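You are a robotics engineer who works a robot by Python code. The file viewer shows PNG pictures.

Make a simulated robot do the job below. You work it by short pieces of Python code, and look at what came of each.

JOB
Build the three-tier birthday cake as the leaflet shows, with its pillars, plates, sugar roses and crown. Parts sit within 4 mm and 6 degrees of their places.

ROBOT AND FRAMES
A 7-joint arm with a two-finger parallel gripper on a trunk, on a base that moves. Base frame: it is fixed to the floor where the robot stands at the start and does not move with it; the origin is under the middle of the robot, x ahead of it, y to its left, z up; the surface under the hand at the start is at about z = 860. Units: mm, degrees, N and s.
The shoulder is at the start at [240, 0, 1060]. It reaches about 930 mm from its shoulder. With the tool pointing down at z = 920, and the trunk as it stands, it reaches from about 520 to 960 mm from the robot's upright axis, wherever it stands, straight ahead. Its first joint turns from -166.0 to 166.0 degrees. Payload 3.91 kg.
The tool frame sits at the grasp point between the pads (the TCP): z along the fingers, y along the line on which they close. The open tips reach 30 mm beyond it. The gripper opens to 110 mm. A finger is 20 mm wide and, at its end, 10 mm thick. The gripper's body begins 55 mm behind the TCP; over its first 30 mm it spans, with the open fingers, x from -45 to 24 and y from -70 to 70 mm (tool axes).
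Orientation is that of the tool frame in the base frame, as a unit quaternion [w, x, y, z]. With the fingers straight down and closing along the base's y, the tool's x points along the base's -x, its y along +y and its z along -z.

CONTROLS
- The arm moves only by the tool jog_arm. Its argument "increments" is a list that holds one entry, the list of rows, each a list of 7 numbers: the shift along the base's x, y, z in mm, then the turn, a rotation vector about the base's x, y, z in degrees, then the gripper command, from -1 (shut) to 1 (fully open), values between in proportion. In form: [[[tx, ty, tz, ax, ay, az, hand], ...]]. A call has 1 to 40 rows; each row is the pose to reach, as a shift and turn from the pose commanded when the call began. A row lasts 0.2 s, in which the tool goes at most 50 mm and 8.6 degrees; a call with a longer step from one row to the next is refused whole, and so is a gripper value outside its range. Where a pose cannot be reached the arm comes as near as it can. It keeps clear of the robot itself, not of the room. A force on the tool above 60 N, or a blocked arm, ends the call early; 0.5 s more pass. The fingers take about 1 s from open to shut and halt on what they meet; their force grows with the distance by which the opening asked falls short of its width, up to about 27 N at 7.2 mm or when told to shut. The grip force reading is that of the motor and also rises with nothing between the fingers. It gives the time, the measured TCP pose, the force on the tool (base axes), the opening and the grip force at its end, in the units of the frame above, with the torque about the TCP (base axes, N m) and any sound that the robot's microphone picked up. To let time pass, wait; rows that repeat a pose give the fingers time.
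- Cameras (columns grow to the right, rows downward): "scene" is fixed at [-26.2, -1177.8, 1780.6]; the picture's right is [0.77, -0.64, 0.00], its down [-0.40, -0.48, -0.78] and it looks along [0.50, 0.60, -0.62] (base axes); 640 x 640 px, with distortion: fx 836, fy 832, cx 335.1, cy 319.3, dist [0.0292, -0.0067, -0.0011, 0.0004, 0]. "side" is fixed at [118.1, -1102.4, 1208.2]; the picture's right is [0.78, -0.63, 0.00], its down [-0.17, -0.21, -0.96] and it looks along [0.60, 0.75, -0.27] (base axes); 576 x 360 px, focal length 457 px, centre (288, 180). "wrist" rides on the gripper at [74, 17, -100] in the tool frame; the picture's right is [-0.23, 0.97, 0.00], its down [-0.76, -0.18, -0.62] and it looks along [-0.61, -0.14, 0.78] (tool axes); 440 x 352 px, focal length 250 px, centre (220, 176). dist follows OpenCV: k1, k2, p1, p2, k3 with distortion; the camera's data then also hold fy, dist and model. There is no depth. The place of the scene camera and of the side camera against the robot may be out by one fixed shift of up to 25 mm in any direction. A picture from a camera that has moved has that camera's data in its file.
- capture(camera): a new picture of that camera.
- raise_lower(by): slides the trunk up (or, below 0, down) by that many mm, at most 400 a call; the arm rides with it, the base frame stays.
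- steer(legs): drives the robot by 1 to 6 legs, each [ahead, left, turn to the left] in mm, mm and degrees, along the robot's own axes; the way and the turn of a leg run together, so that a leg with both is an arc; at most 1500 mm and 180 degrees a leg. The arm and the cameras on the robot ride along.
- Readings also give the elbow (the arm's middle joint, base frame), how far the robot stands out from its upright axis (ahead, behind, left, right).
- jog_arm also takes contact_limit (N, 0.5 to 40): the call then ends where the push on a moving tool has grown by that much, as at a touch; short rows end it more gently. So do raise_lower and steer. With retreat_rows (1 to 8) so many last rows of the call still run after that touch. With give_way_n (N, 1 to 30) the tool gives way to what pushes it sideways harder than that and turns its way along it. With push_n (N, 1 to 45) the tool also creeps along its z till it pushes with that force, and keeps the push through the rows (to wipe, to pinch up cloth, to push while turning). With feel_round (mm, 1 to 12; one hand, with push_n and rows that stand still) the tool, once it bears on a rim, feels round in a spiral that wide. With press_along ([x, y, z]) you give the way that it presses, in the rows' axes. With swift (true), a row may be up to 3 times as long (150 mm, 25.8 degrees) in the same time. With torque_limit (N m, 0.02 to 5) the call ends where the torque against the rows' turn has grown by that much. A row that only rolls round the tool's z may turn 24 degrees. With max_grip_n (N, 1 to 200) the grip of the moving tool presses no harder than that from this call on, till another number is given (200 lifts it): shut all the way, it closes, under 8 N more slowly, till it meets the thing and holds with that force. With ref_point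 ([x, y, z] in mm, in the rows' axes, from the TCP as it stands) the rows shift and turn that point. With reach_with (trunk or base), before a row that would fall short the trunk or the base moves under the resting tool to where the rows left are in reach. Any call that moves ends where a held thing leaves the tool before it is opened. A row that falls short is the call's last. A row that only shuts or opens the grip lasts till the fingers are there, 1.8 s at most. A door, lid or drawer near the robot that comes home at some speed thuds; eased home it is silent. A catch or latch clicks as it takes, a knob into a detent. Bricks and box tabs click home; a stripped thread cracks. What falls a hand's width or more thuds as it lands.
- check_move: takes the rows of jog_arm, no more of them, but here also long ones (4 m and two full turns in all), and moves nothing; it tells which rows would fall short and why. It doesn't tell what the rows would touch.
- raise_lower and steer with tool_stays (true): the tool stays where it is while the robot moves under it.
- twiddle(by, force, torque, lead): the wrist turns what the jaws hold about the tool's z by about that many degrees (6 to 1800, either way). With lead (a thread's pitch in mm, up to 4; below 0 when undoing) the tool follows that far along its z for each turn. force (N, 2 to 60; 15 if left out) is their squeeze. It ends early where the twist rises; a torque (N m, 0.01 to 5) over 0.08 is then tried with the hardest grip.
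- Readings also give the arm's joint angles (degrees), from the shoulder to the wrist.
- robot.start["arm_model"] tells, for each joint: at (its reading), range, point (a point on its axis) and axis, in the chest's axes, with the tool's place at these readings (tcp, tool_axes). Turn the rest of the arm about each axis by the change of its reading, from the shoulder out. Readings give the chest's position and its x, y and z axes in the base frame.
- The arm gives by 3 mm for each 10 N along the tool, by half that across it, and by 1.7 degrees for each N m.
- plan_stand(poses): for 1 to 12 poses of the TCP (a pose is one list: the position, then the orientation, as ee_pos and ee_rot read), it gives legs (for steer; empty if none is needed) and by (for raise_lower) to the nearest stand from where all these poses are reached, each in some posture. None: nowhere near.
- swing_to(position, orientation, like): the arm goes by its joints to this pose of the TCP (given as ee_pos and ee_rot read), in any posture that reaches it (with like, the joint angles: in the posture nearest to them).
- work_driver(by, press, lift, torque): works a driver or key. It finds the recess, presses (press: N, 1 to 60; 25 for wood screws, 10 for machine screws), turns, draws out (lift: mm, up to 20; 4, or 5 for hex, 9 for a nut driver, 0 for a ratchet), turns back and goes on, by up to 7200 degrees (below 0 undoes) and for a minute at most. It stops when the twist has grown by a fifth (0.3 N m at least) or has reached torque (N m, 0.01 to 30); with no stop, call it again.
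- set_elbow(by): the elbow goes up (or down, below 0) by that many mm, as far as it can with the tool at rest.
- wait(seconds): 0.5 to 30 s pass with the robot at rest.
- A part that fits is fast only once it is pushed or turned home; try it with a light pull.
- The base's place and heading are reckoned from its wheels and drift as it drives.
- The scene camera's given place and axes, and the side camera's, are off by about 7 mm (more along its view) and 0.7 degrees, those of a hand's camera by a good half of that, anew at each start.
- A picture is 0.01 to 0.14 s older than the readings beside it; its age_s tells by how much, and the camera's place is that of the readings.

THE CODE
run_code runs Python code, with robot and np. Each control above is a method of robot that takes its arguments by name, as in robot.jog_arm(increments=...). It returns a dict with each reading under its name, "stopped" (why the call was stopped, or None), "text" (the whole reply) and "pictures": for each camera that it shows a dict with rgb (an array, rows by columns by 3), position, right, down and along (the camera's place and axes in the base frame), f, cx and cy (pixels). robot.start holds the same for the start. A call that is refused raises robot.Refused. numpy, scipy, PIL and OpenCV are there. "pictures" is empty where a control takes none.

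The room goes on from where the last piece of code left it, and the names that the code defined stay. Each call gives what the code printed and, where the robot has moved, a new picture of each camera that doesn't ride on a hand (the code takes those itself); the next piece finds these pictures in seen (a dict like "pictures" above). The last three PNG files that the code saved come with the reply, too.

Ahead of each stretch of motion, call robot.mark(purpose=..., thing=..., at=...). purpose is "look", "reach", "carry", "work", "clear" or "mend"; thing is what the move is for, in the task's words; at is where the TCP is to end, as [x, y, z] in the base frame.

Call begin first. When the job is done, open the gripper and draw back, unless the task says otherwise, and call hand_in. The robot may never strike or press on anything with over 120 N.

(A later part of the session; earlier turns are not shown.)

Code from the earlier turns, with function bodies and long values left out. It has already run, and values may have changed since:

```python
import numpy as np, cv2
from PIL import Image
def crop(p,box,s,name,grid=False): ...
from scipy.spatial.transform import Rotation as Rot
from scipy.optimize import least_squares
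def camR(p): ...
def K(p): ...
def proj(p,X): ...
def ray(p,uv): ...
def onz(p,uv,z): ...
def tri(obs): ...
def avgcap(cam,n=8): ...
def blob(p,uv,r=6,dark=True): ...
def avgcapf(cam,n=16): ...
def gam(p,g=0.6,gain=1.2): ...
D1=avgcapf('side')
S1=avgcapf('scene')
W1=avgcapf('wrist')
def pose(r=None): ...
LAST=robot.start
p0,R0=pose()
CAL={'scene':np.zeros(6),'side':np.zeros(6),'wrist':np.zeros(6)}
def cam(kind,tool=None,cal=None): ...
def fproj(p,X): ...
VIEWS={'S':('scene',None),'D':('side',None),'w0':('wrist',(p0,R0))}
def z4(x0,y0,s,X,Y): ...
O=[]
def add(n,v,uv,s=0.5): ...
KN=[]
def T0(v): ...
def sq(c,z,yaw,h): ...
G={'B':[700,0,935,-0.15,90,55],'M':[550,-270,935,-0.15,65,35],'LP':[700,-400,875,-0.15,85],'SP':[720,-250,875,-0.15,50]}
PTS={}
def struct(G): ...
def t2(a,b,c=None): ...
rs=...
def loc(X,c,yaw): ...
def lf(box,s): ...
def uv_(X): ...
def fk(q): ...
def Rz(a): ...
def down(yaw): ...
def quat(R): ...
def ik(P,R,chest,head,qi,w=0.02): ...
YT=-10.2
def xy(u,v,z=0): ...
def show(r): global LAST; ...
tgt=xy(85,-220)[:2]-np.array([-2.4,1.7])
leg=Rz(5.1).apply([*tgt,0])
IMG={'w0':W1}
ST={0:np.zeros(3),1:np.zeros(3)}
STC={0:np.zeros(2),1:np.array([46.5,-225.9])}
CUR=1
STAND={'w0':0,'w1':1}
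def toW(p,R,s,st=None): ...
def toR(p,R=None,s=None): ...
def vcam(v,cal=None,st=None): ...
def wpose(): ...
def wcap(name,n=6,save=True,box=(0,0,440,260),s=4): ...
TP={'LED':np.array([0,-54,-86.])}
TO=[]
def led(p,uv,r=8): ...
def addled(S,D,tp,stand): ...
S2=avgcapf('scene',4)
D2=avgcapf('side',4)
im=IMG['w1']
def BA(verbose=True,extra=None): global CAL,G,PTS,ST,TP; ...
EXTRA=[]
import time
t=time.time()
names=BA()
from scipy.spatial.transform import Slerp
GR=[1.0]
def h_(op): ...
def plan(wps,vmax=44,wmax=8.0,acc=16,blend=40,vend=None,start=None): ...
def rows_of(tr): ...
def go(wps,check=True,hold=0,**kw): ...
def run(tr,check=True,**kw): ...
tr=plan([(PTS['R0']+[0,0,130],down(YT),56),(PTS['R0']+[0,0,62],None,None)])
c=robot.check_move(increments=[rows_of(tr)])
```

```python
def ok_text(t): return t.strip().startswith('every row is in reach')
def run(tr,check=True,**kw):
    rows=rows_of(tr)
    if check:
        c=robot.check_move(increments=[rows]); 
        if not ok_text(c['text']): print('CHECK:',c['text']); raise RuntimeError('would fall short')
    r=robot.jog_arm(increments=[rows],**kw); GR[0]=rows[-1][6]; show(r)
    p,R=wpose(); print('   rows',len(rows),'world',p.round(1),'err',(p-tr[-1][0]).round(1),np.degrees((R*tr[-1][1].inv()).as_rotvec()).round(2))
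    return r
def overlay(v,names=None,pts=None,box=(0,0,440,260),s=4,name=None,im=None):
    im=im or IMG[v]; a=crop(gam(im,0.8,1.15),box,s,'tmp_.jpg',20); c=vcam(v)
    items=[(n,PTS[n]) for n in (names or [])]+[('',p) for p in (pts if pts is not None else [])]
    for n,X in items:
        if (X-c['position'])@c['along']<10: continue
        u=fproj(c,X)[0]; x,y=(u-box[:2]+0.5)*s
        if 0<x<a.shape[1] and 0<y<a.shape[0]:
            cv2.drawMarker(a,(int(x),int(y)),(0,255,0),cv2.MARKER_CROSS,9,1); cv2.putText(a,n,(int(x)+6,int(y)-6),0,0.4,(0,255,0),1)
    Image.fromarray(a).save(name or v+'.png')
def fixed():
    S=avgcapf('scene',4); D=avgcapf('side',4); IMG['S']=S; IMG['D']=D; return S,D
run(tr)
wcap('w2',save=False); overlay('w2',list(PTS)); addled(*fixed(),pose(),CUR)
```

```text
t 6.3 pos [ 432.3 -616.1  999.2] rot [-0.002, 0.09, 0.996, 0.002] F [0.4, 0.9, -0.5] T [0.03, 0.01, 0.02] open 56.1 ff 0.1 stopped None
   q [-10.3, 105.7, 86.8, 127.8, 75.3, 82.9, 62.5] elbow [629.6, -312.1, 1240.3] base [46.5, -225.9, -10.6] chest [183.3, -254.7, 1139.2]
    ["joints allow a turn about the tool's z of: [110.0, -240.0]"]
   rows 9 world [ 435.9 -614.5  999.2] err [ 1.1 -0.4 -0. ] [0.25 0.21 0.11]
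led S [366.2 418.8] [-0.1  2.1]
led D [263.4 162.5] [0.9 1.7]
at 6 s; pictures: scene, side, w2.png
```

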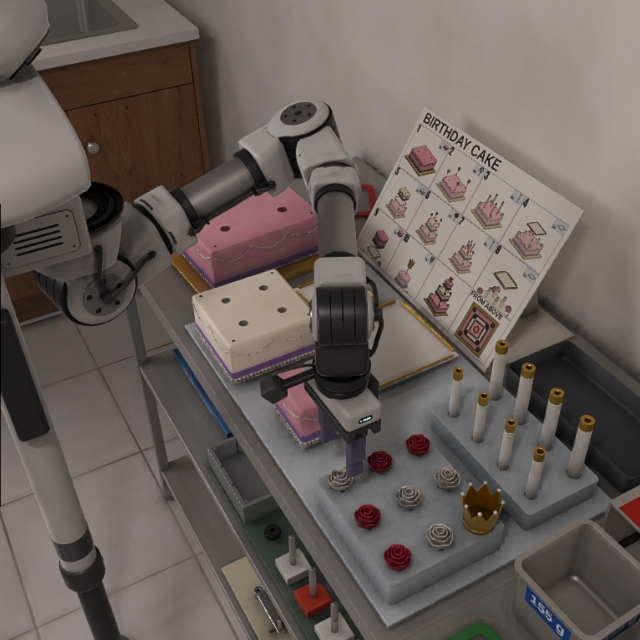

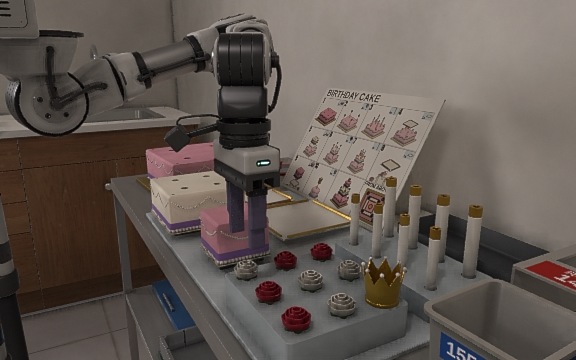

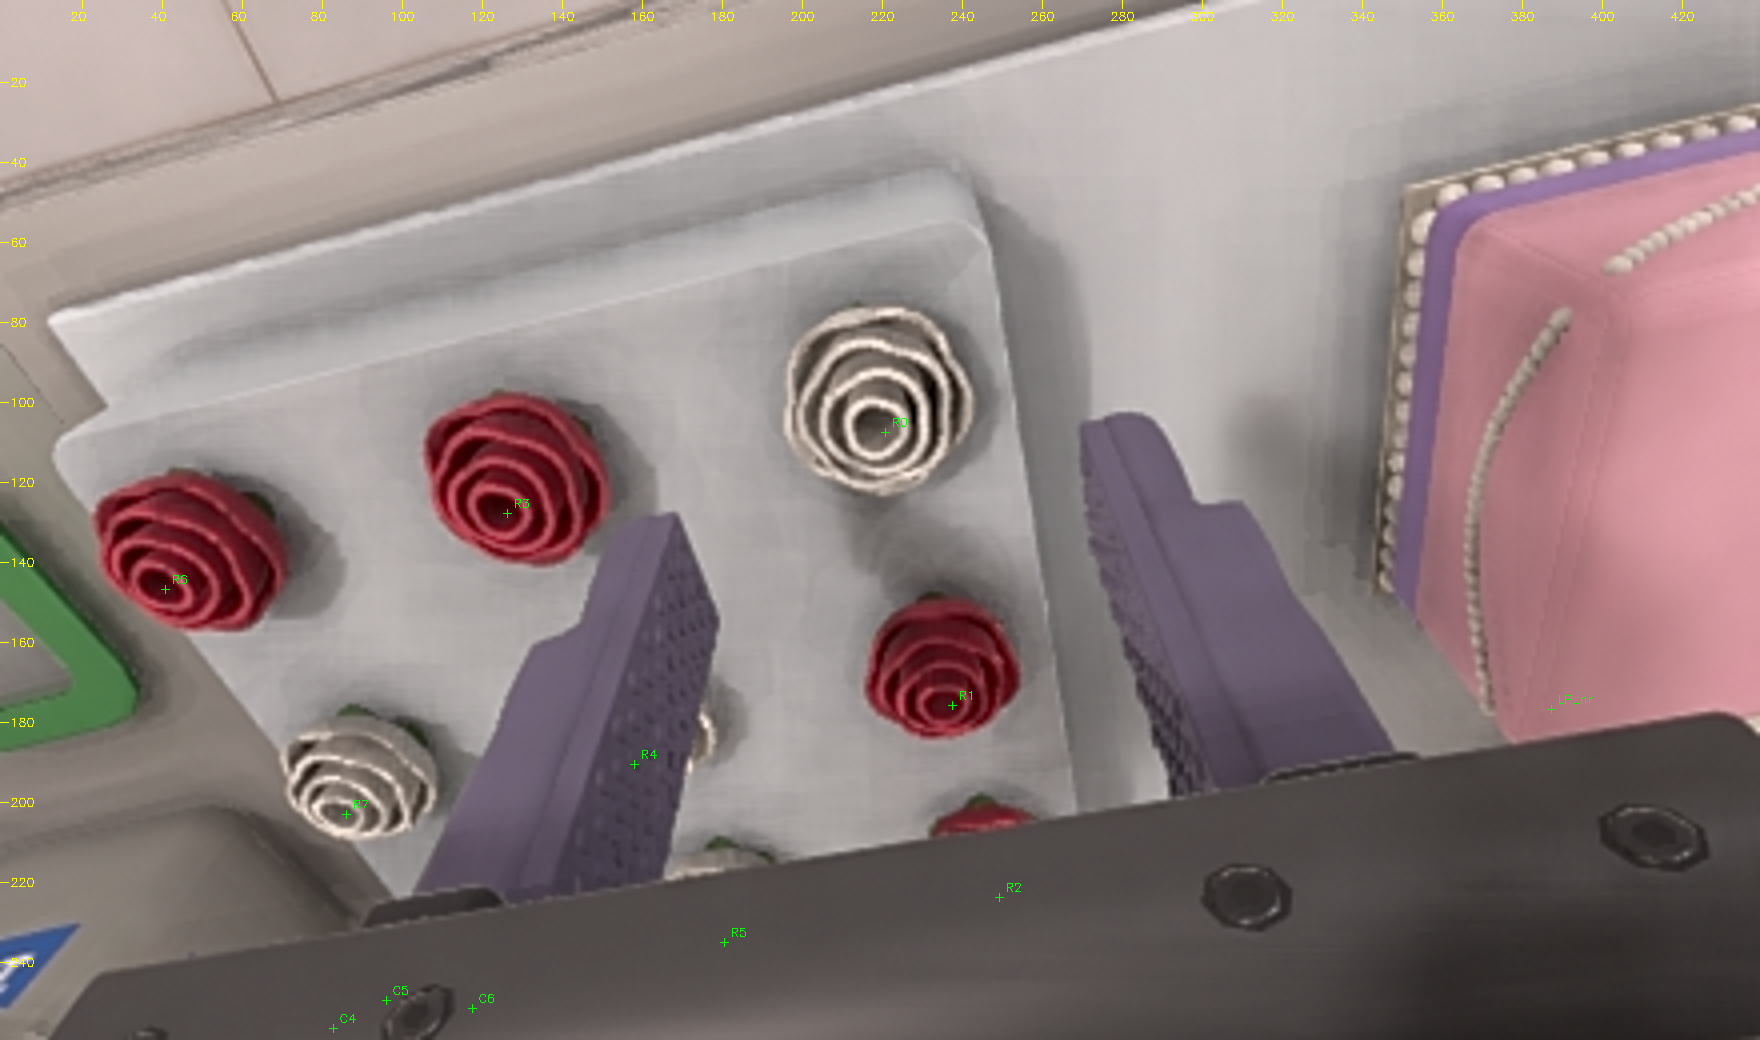

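```python
for n,XY in [('R0',(876,428)),('R3',(503,510)),('R6',(167,587)),('R1',(942,703)),('R7',(340,813))]: add(n,'w2',z4(0,0,4,*XY),0.5)
add('Tc_nr','w2',z4(0,0,4,1404,186),0.7); add('Tc_nr','S',(302.8,447.3),0.7); add('Tc_nr','D',(218.6,266),0.8)
add('mat_nr','w2',z4(0,0,4,50,320),0.8); add('mat_nr','S',(389.3,625.5),0.8)
names=BA()
for n in names: print(n,PTS[n].round(1))
for n,v,t,s,uv,sg in TO:
    p,R=toW(*t,s); print(v,(fproj(vcam(v),p+R.apply(TP[n]))[0]-uv).round(1))
p,R=wpose()
for v,XY in [((10,-28,30),(676,513)),((-10,-28,30),(719,620)),((10,28,30),(1081,424))]: print(fproj(vcam('w2'),p+R.apply(v))[0]-z4(0,0,4,*XY))
print(R.inv().apply(PTS['R0']-p))
```

```text
cost 30.43056444079334 357
scene [-5.38  2.15 12.29 -0.46  0.88 -0.13]
side [-3.55 -1.95  3.63  0.29 -0.04 -0.18]
wrist [-5.16 -0.91  0.28  0.1   0.07  0.01]
{0: array([0., 0., 0.]), 1: array([ 1.96, -2.12,  0.24])} {'LED': array([ -1.02632329, -56.91462627, -87.63352968])}
B [700.2   0.2 956.2  -0.1 101.   60. ] yaw -6.61
M [ 542.  -271.3  956.2   -0.2   65.    34. ] yaw -10.22
LP [ 700.6 -416.   881.4   -0.2   86.3] yaw -8.9
SP [ 721.6 -259.4  881.7   -0.1   54.1] yaw -5.88
C0 [ 552.2 -762.6  959. ]
C1 [ 556.1 -781.7  958.7]
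C2 [ 545.2 -798.1  959. ]
C3 [ 526.3 -802.2  959.3]
C4 [ 510.  -791.7  959.3]
C5 [ 506.2 -772.8  959.3]
C6 [ 516.6 -756.7  959.2]
C7 [ 535.5 -752.4  959.6]
PL0 [ 725.8 -630.4 1008.3]
PL1 [ 718.2 -685.2 1006.4]
PL2 [ 707.4 -742.8 1006.9]
PL3 [ 696.2 -800.3 1007.7]
PS0 [ 652.7 -616.   989.7]
PS1 [ 642.8 -672.9  989. ]
PS2 [ 633.1 -729.3  989.2]
PS3 [ 623.3 -786.5  989.4]
R0 [ 434.1 -617.6  935.2]
R1 [ 494.5 -628.4  935.2]
R2 [ 556.  -638.7  934.3]
R3 [ 421.7 -686.   935.1]
R4 [ 482.4 -697.1  935.3]
R5 [ 543.3 -708.2  935.6]
R6 [ 409.9 -754.8  935.1]
R7 [ 470.1 -765.7  935.5]
T [ 505.6 -473.   951.5]
Tc_nr [ 449.7 -512.1  883.5]
brd_fr [ 832.4 -152.7  864.5]
brd_nl [574.6 161.  867.3]
lf_bl [ 862.6 -148.3  867.4]
lf_tl [1016.7 -167.5 1119. ]
lf_tr [ 938.  -585.2 1124.2]
mat_fl [ 844.4 -208.9  863.5]
mat_nl [ 479.1 -143.1  864.7]
mat_nr [ 363.6 -792.5  866. ]
S [ 0.1 -0.1]
D [ 0.4 -0. ]
S [-0.1 -0. ]
D [-0.4 -0.1]
S [-0.4  0.1]
D [0.5 0.1]
[ 1.51314292 -1.1763369 ]
[1.83985106 0.37201899]
[-2.03002402  0.17963729]
[ 1.31991172 -1.55783575 64.0086264 ]
at 6 s; pictures: none, as the robot has not moved
```

```python
KN=KN[4:]
dl=1.0
for v,uv in [((-10,-55-dl,30),(139.3,161.5)),((10,-55-dl,30),(125.5,137)),((-10,55+dl,30),(319.8,127.3)),((10,55+dl,30),(320,94.5)),
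   ((10,-28.05-dl,30),z4(0,0,4,676,513)),((-10,-28.05-dl,30),z4(0,0,4,719,620)),((10,28.05+dl,30),z4(0,0,4,1081,424))]:
    KN.append((T0(v),'w0',np.array(uv),1.2))
BA();
for X,v,uv,s in KN[8:]: print(v,(fproj(vcam(v),X)[0]-uv).round(1))
print(PTS['R0'])
g=PTS['R0']+[0,0,13]
robot.mark(purpose='reach',thing='first white sugar rose',at=list(map(float,toR(g))))
go([(g,down(YT),46)],vmax=25,acc=12)
def grip(op,n=None,rows=1):
    p,R=wpose(); kw={'max_grip_n':n} if n else {}
    r=robot.jog_arm(increments=[[[0,0,0,0,0,0,h_(op)]]*rows],**kw); GR[0]=h_(op); return show(r)
grip(0,10)
wcap('w3',save=False); overlay('w3',['R0','R3','R1'],box=(120,60,320,230),s=6)
```

```text
cost 29.27942170302481 363
scene [-6.16  1.32 12.5  -0.45  0.86 -0.14]
side [-4.05 -2.42  4.11  0.27 -0.04 -0.19]
wrist [-4.7  -0.8  -0.4   0.09  0.05  0.01]
{0: array([0., 0., 0.]), 1: array([ 1.92, -2.55,  0.23])} {'LED': array([ -0.76650415, -56.95826457, -88.01141158])}
B [700.4   0.6 956.3  -0.1 101.1  60.1] yaw -6.61
M [ 541.9 -271.4  956.4   -0.2   65.1   34. ] yaw -10.23
LP [ 700.6 -416.3  881.6   -0.2   86.4] yaw -8.9
SP [ 721.7 -259.4  881.8   -0.1   54.2] yaw -5.88
w0 [0.3 1.4]
w0 [ 0.  -0.8]
w0 [-0.2  0.4]
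w0 [0.3 0.1]
w0 [ 0.  -0.7]
w0 [0.4 0.6]
w0 [-0.5 -0. ]
[ 433.73725708 -618.01978995  935.55751508]
t 7.9 pos [ 429.6 -617.8  947.8] rot [0.003, 0.09, 0.996, -0.001] F [0.2, -1.1, -0.3] T [-0.02, -0.02, -0.01] open 50.1 ff 0.0 stopped None
   q [-8.6, 102.8, 93.9, 129.2, 82.8, 79.0, 60.0] elbow [632.5, -323.4, 1217.9] base [46.5, -225.9, -10.6] chest [183.3, -254.7, 1139.2]
    ["joints allow a turn about the tool's z of: [110.0, -230.0]"]
   rows 4 world [ 433.1 -618.8  947.8] err [-0.7 -0.8 -0.8] [-0.14 -0.33  0.1 ]
t 9.8 pos [ 429.4 -617.8  947.8] rot [0.003, 0.09, 0.996, -0.001] F [-0.5, -0.9, 0.2] T [-0.01, -0.03, -0.01] open 31.9 ff 8.0 stopped None
   q [-8.6, 102.8, 93.9, 129.2, 82.8, 79.0, 60.0] elbow [632.1, -322.2, 1218.8] base [46.5, -225.9, -10.6] chest [183.2, -254.7, 1139.2]
    ['mean force: [0.04, 0.06, 0.18]', "joints allow a turn about the tool's z of: [110.0, -230.0]"]
at 10 s; pictures: scene, side, w3.png
```

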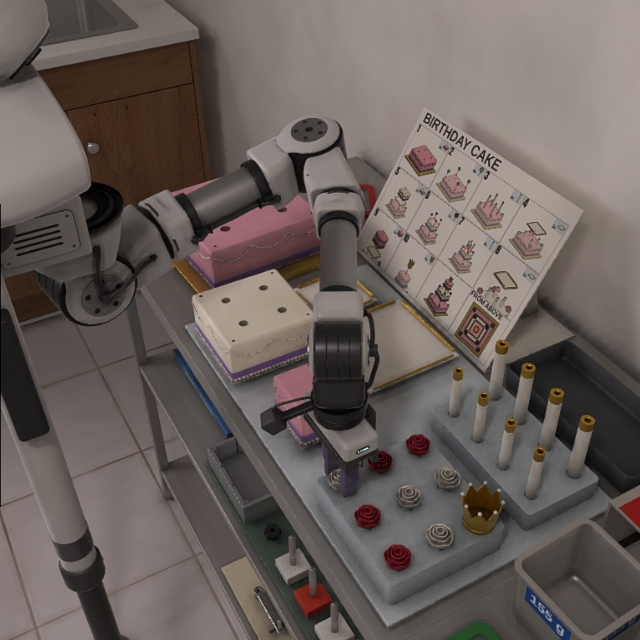

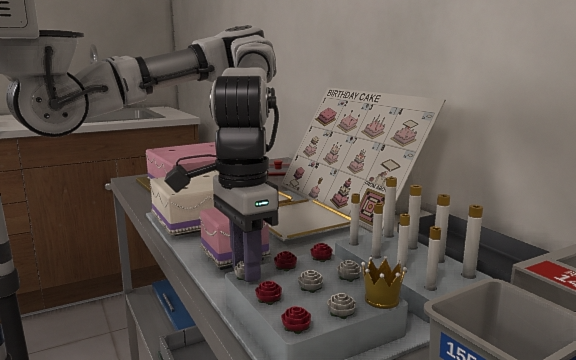

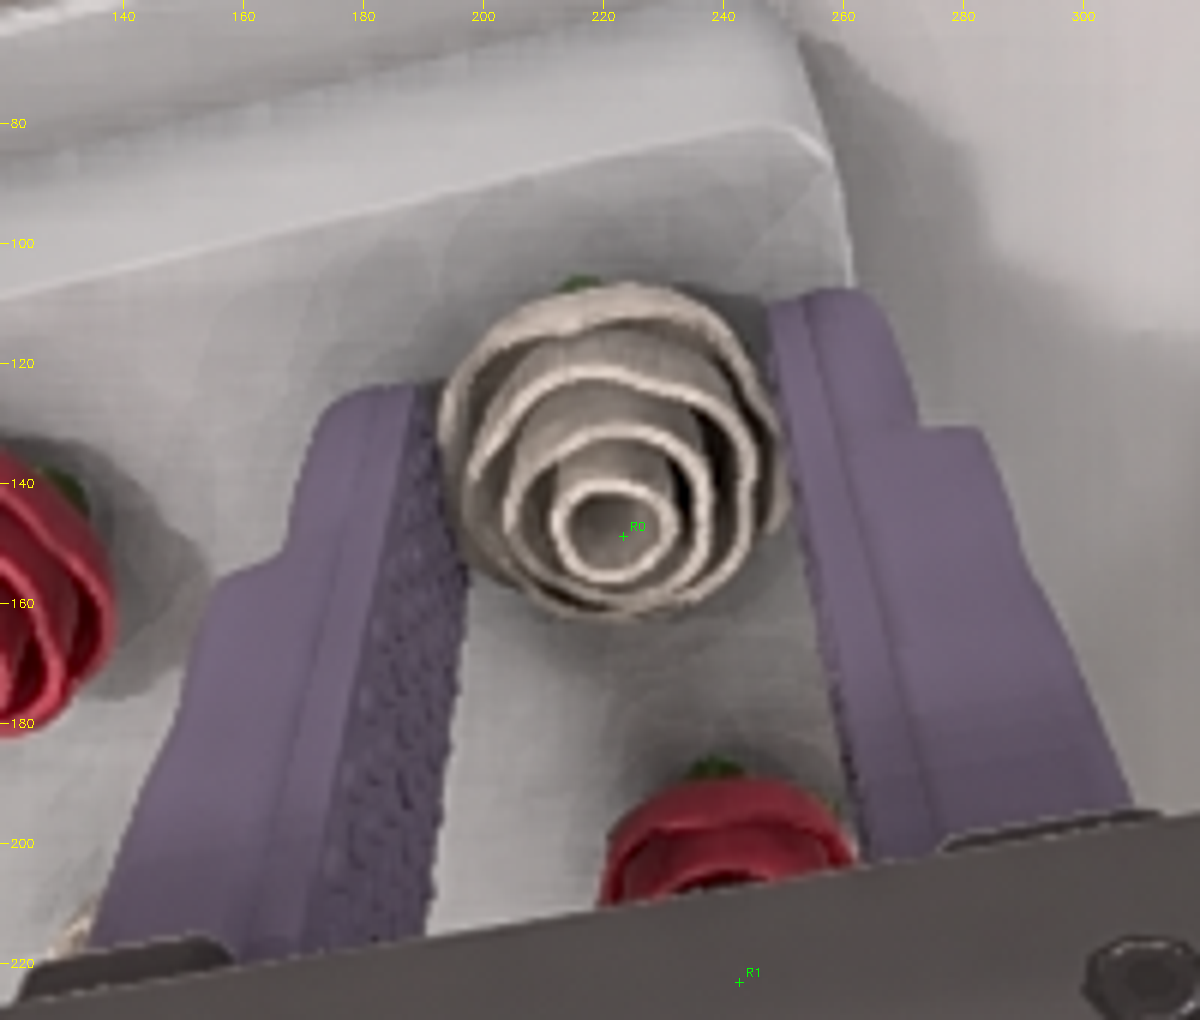

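```python
add('R0','w3',z4(120,60,6,614,531),0.5)
pg,Rg=wpose()
robot.mark(purpose='carry',thing='first white sugar rose',at=list(map(float,toR(PTS['B_fl']+[0,0,34]))))
go([(pg+[0,0,62],Rg,None)],vmax=25,acc=10)
wcap('w4',save=False); overlay('w4',['R3','R1'],box=(120,40,320,210),s=6)
S,D=fixed(); addled(S,D,pose(),CUR)
a=crop(gam(S),(310,410,390,510),10,'tmp_.jpg',10); b=crop(gam(D),(210,190,290,290),10,'tmp_.jpg',10); Image.fromarray(np.hstack([a,b])).save('a.png')
```

```text
t 11.2 pos [ 429.  -614.9 1010. ] rot [0.002, 0.09, 0.996, -0.001] F [0.1, -0.4, 0.2] T [0.02, -0.01, 0.0] open 31.9 ff 8.0 stopped None
   q [-10.5, 106.7, 85.1, 128.0, 74.0, 83.5, 62.1] elbow [626.0, -311.3, 1249.2] base [46.5, -225.9, -10.6] chest [183.2, -254.7, 1139.2]
    ["joints allow a turn about the tool's z of: [110.0, -240.0]"]
   rows 5 world [ 432.5 -615.9 1010. ] err [-0.4  2.9  0.2] [ 0.01  0.11 -0.  ]
led S [363.3 411.9] [-0.8  1. ]
led D [260.  152.4] [0.1 1.4]
at 11 s; pictures: scene, side, w4.png, a.png
```

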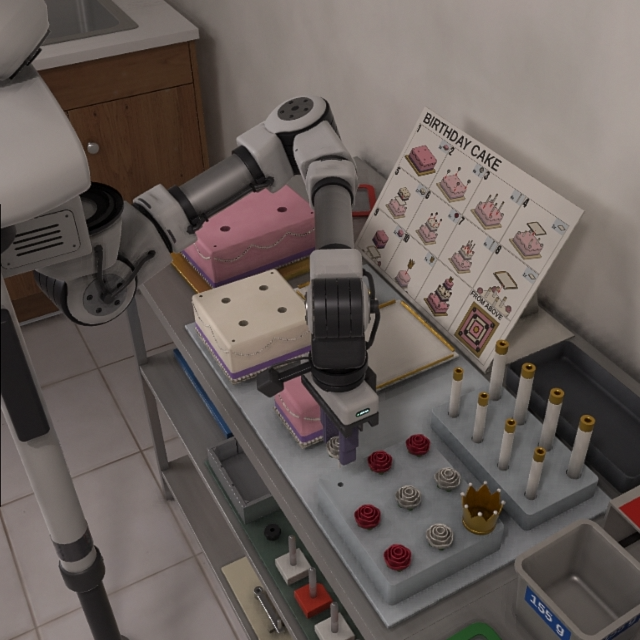

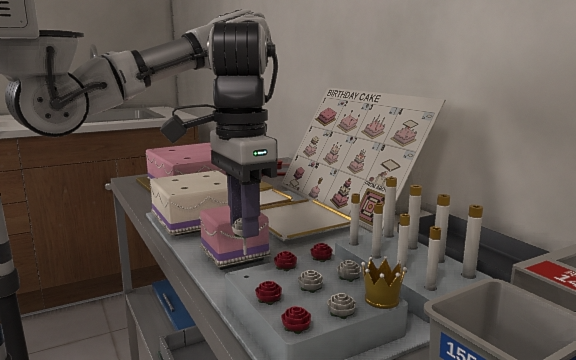

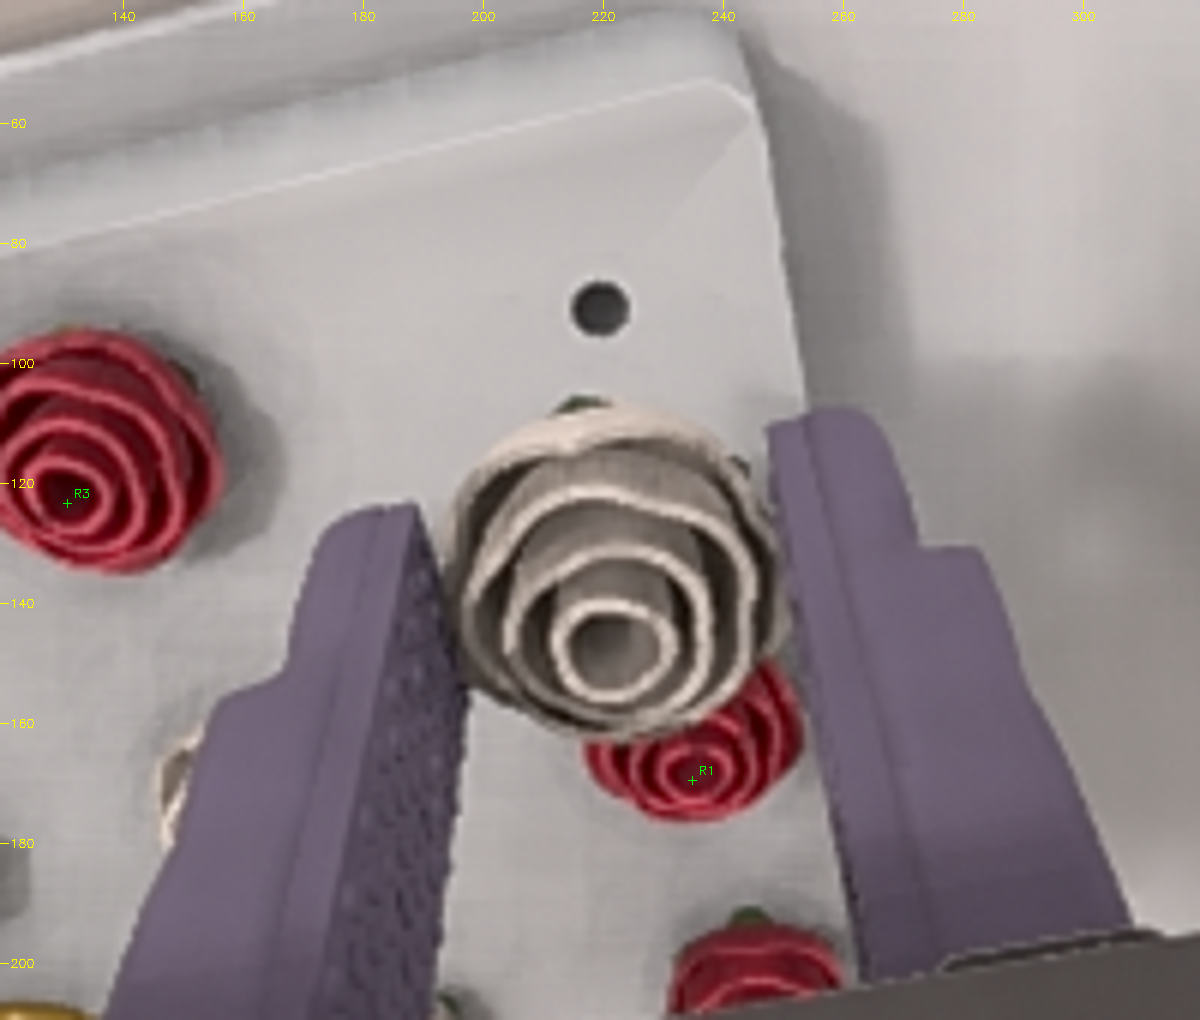

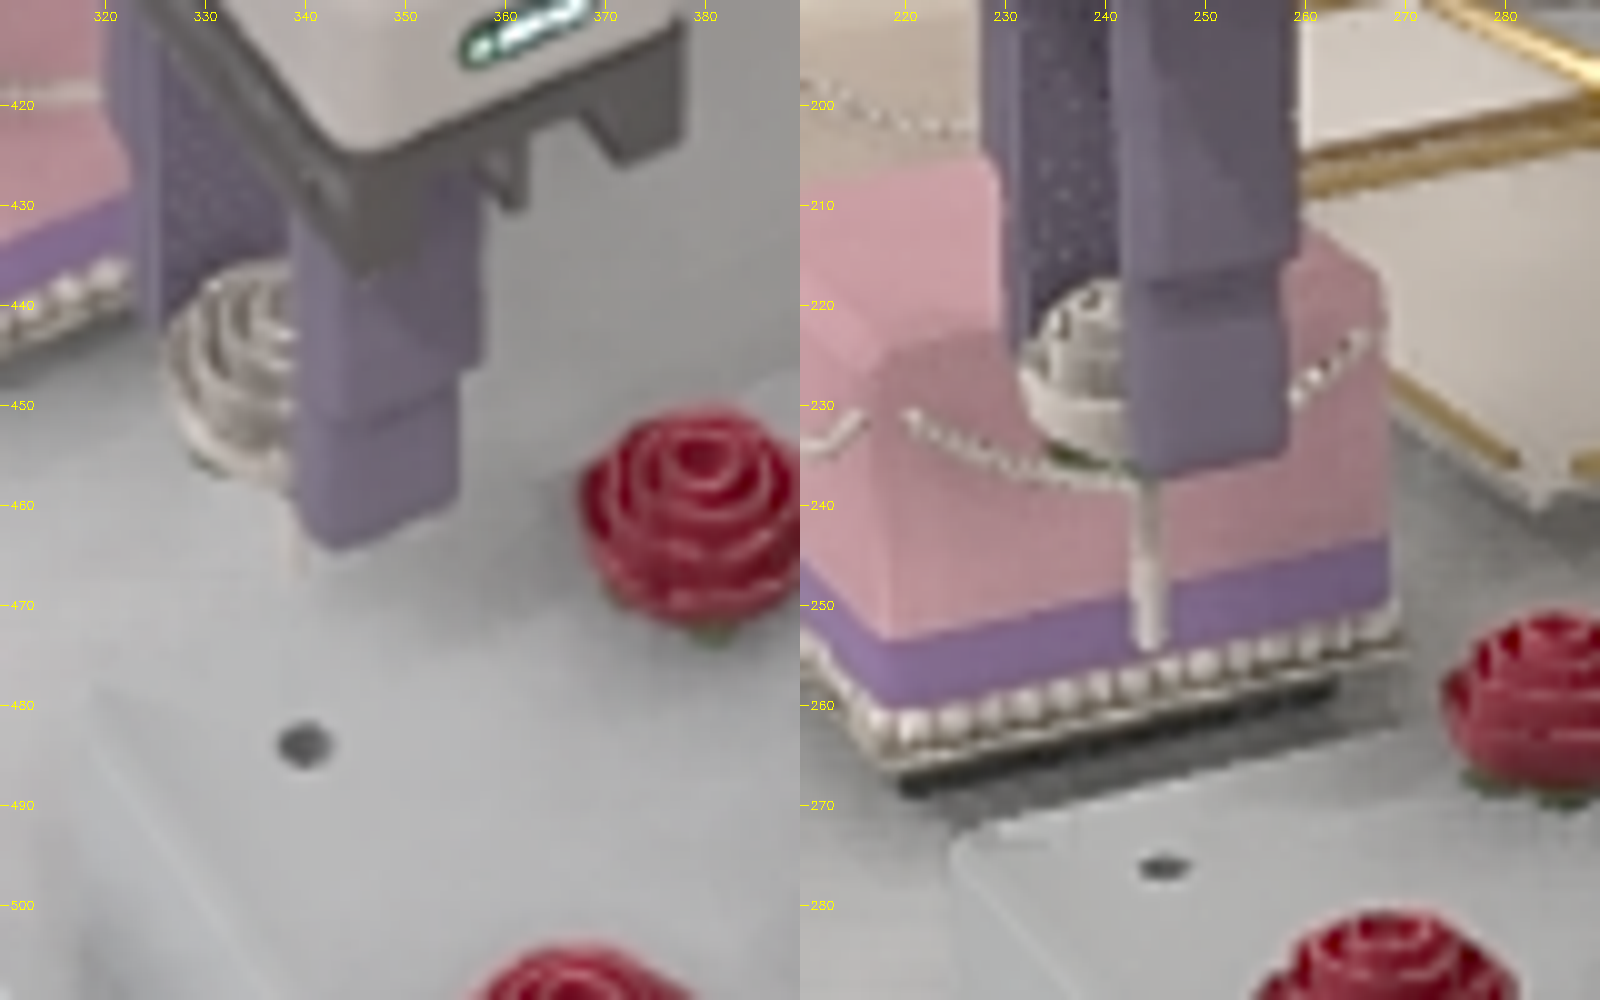

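```python
add('H0','w4',blob(IMG['w4'],(219.5,91),8),0.3); add('H0','S',blob(S,(340,484),5),0.3); add('H0','D',blob(D,(245.8,276.2),4),0.3)
add('R3','w4',z4(120,40,6,62,497),0.5); add('R1','w4',z4(120,40,6,696,773),0.5)
BA();print(PTS['H0'],PTS['R0'])
p,R=wpose()
X,e=tri([(vcam('S'),(339.6,468)),(vcam('D'),(244.6,254.3))]); print('tip',X,e,R.inv().apply(X-p))
pg,Rg=toW(*VIEWS['w3'][1],1); print('hole in grasp tool',Rg.inv().apply(PTS['H0']-pg),Rg.inv().apply(PTS['R0']-pg))
YC=35
tr=plan([(p+[0,0,60],None,None),(PTS['B_fl']+[0,0,125],down(YC),None,60),(PTS['B_fl']+[0,0,85],None,None)])
print(len(tr),robot.check_move(increments=[rows_of(tr)])['text'])
```

```text
cost 44.75596747472035 379
scene [-8.51  0.59 13.85 -0.46  0.87 -0.22]
side [-5.69 -3.53  3.76  0.3  -0.04 -0.25]
wrist [-4.78 -0.74 -0.4   0.07  0.06  0.09]
{0: array([0., 0., 0.]), 1: array([ 1.48, -3.1 ,  0.24])} {'LED': array([ -0.7842847 , -56.90466656, -88.14924483])}
B [700.8   0.5 955.9  -0.1 101.3  60.2] yaw -6.7
M [ 541.8 -271.6  956.    -0.2   65.2   34.1] yaw -10.31
LP [ 700.5 -416.9  881.    -0.2   86.5] yaw -8.98
SP [ 721.9 -259.9  881.2   -0.1   54.3] yaw -5.97
[ 432.75571578 -618.005443    911.76577445] [ 433.1185176  -618.89808292  934.96745274]
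tip [ 431.39446505 -619.24723634  946.50858297] [array([-0.2,  0.1]), array([ 0.2, -0.1])] [ 0.47237819 -2.84800346 63.49473253]
hole in grasp tool [ 0.22041369  1.34299206 36.03163962] [-0.4358863   0.49399041 12.83476972]
23 every row is in reach
at 11 s; pictures: scene, side
```

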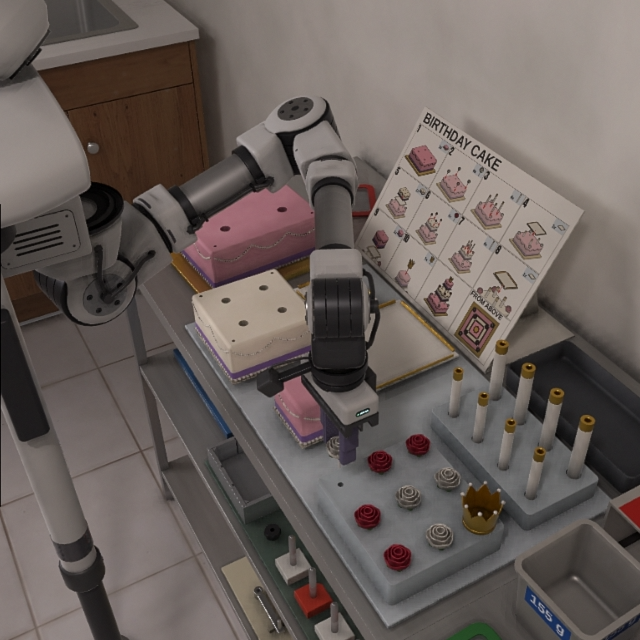

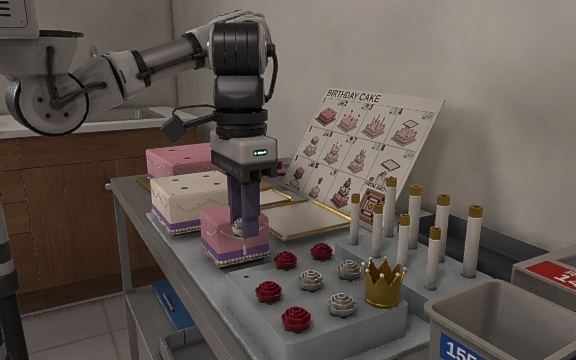

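```python
run(tr)
wcap('w5',save=False); overlay('w5',list(PTS)); addled(*fixed(),pose(),CUR)
```

```text
t 16.2 pos [ 813.2   89.2 1039.9] rot [-0.001, -0.299, 0.954, -0.002] F [-0.1, -0.2, 0.1] T [0.02, 0.0, 0.03] open 31.9 ff 7.6 stopped None
   q [-76.8, 99.2, 87.1, 62.3, 82.9, 96.7, 148.3] elbow [459.1, 36.1, 1198.1] base [46.5, -225.9, -10.6] chest [183.3, -254.7, 1139.2]
    ["joints allow a turn about the tool's z of: [20.0, -320.0]"]
   rows 23 world [ 813.3   89.3 1039.9] err [ 0.1  0.1 -1. ] [-0.25  0.04  0.05]
led S [281.4  90.7] [0.1 0.1]
led D [234.6  84. ] [-0.4 -0.1]
at 16 s; pictures: scene, side, w5.png
```

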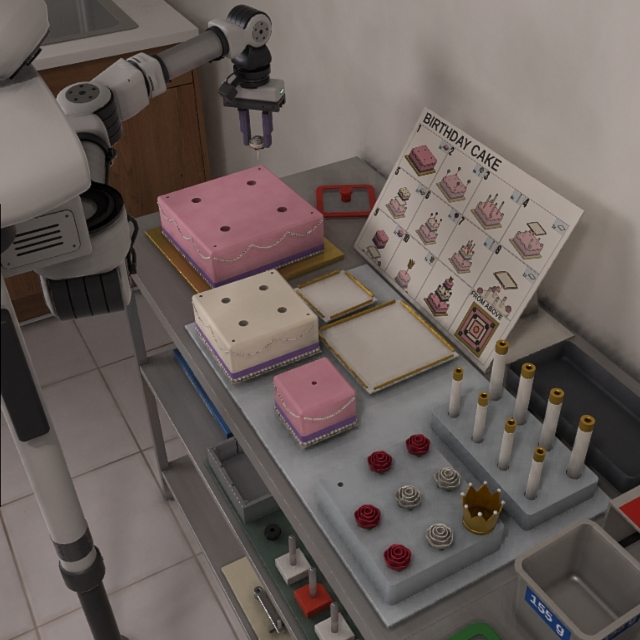

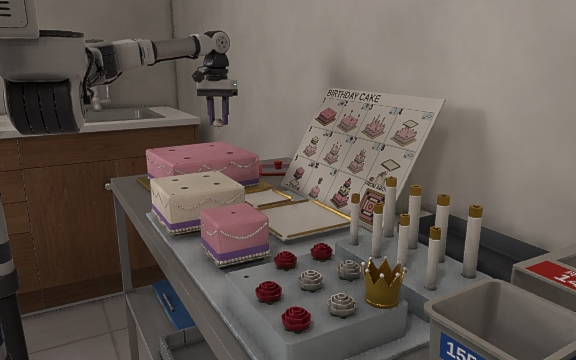

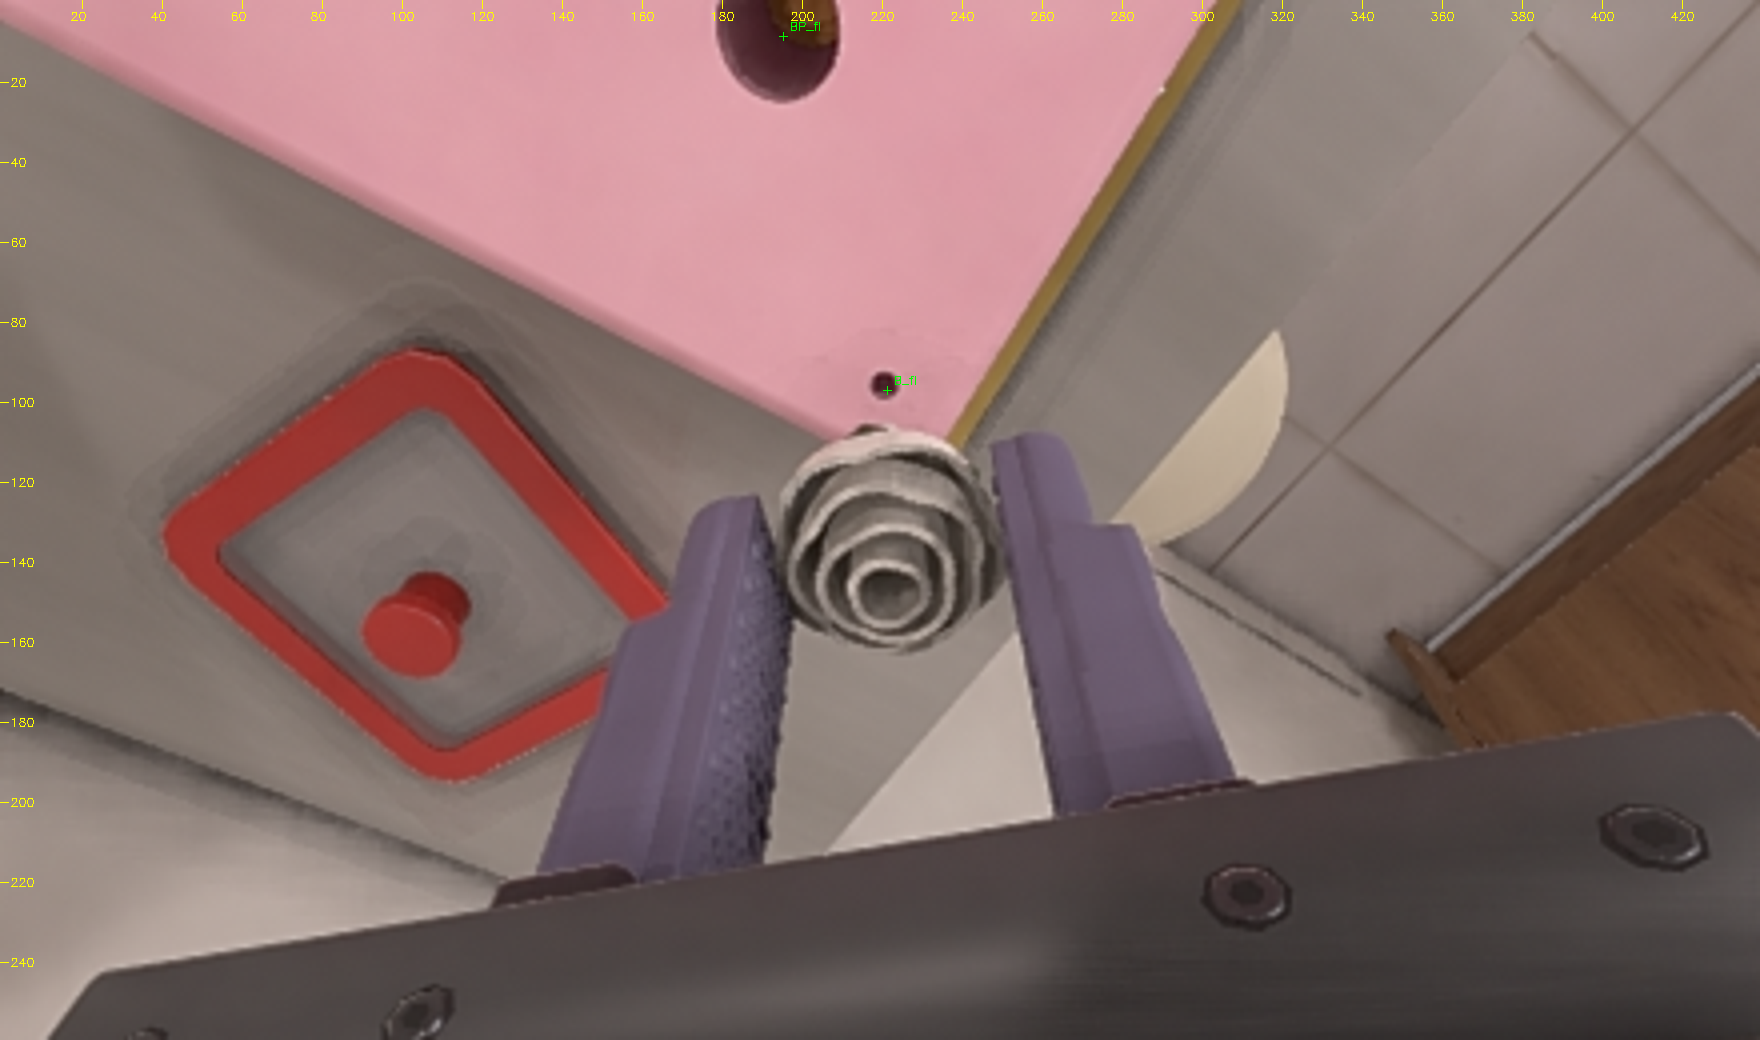

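```python
c=blob(IMG['w5'],(220.5,95.7),7); add('B_fl','w5',c,0.3)
p,R=wpose()
Xh=onz(vcam('w5'),c,G['B'][2])[0]; print(Xh,R.inv().apply(Xh-p))
def zoomfix(X,r=(22,22),s=14,pts=(),name='a.png'):
    out=[]
    for v in ('S','D'):
        c=vcam(v); u=fproj(c,X)[0].round().astype(int); box=(u[0]-r[0],u[1]-r[1],u[0]+r[0],u[1]+r[1])
        a=crop(gam(IMG[v]),box,s,'tmp_.jpg',10)
        for P in pts:
            x,y=(fproj(c,P)[0]-box[:2]+0.5)*s; cv2.drawMarker(a,(int(x),int(y)),(0,255,0),cv2.MARKER_CROSS,9,1)
        out.append(a)
    Image.fromarray(np.hstack(out)).save(name)
zoomfix(p+R.apply([0,0,50]),r=(22,30),s=16,pts=[p+R.apply([0,0,65]),p+R.apply([0,0,45]),PTS['B_fl']])
```

```text
[812.54119805  88.33871554 955.94718387] [ 0.96736844 -0.08882466 83.95694622]
at 16 s; pictures: a.png
```

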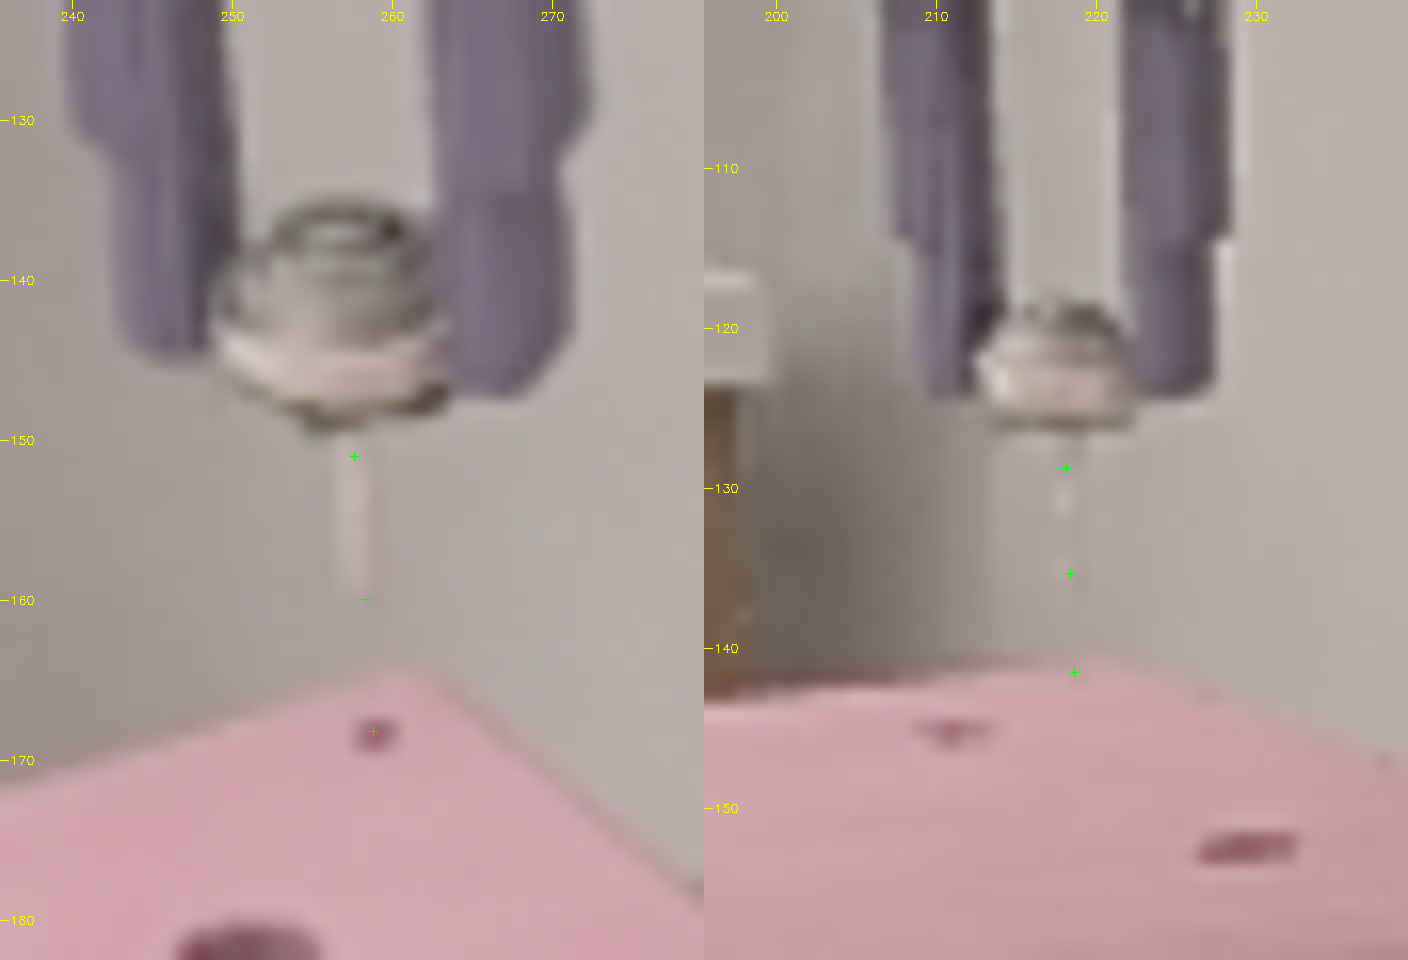

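```python
def insert(hole,tip,zend,lim=5,R=None,first=None,step=5.0,**kw):
    p,Rm=wpose(); R=R or Rm
    t=R.apply(tip); xyt=np.array(hole[:2])-t[:2]
    z0=hole[2]-t[2]+5   # tip 5 mm above hole
    tr=[]
    if p[2]>z0+1:
        n=max(1,int(np.ceil((p[2]-z0)/step)))
        for i in range(1,n+1):
            f=min(1,i/max(1,n-1)); tr.append((np.r_[p[:2]+(xyt-p[:2])*f,p[2]+(z0-p[2])*i/n],R,GR[0]))
    else: z0=p[2]
    n=max(1,int(np.ceil((z0-zend)/step)))
    for i in range(1,n+1): tr.append((np.r_[xyt,z0+(zend-z0)*i/n],R,GR[0]))
    return run(tr,contact_limit=lim,**kw)
insert(Xh,[0.3,0.9,65],G['B'][2]+36-2,lim=5)
wcap('w6',save=False); overlay('w6',list(PTS)); fixed();
```

```text
t 18.8 pos [812.9  86.2 993.1] rot [-0.002, -0.297, 0.955, 0.0] F [-2.1, 1.6, 0.7] T [0.1, 0.12, 0.01] open 31.9 ff 8.8 stopped None
   q [-77.5, 95.7, 89.4, 64.5, 85.0, 93.2, 147.1] elbow [455.9, 41.5, 1176.6] base [46.5, -225.9, -10.6] chest [183.0, -254.6, 1139.3]
    ["joints allow a turn about the tool's z of: [20.0, -320.0]"]
   rows 11 world [813.1  86.3 993.1] err [-0.3 -1.7  3.2] [ 0.18  0.18 -0.25]
at 19 s; pictures: scene, side, w6.png
```

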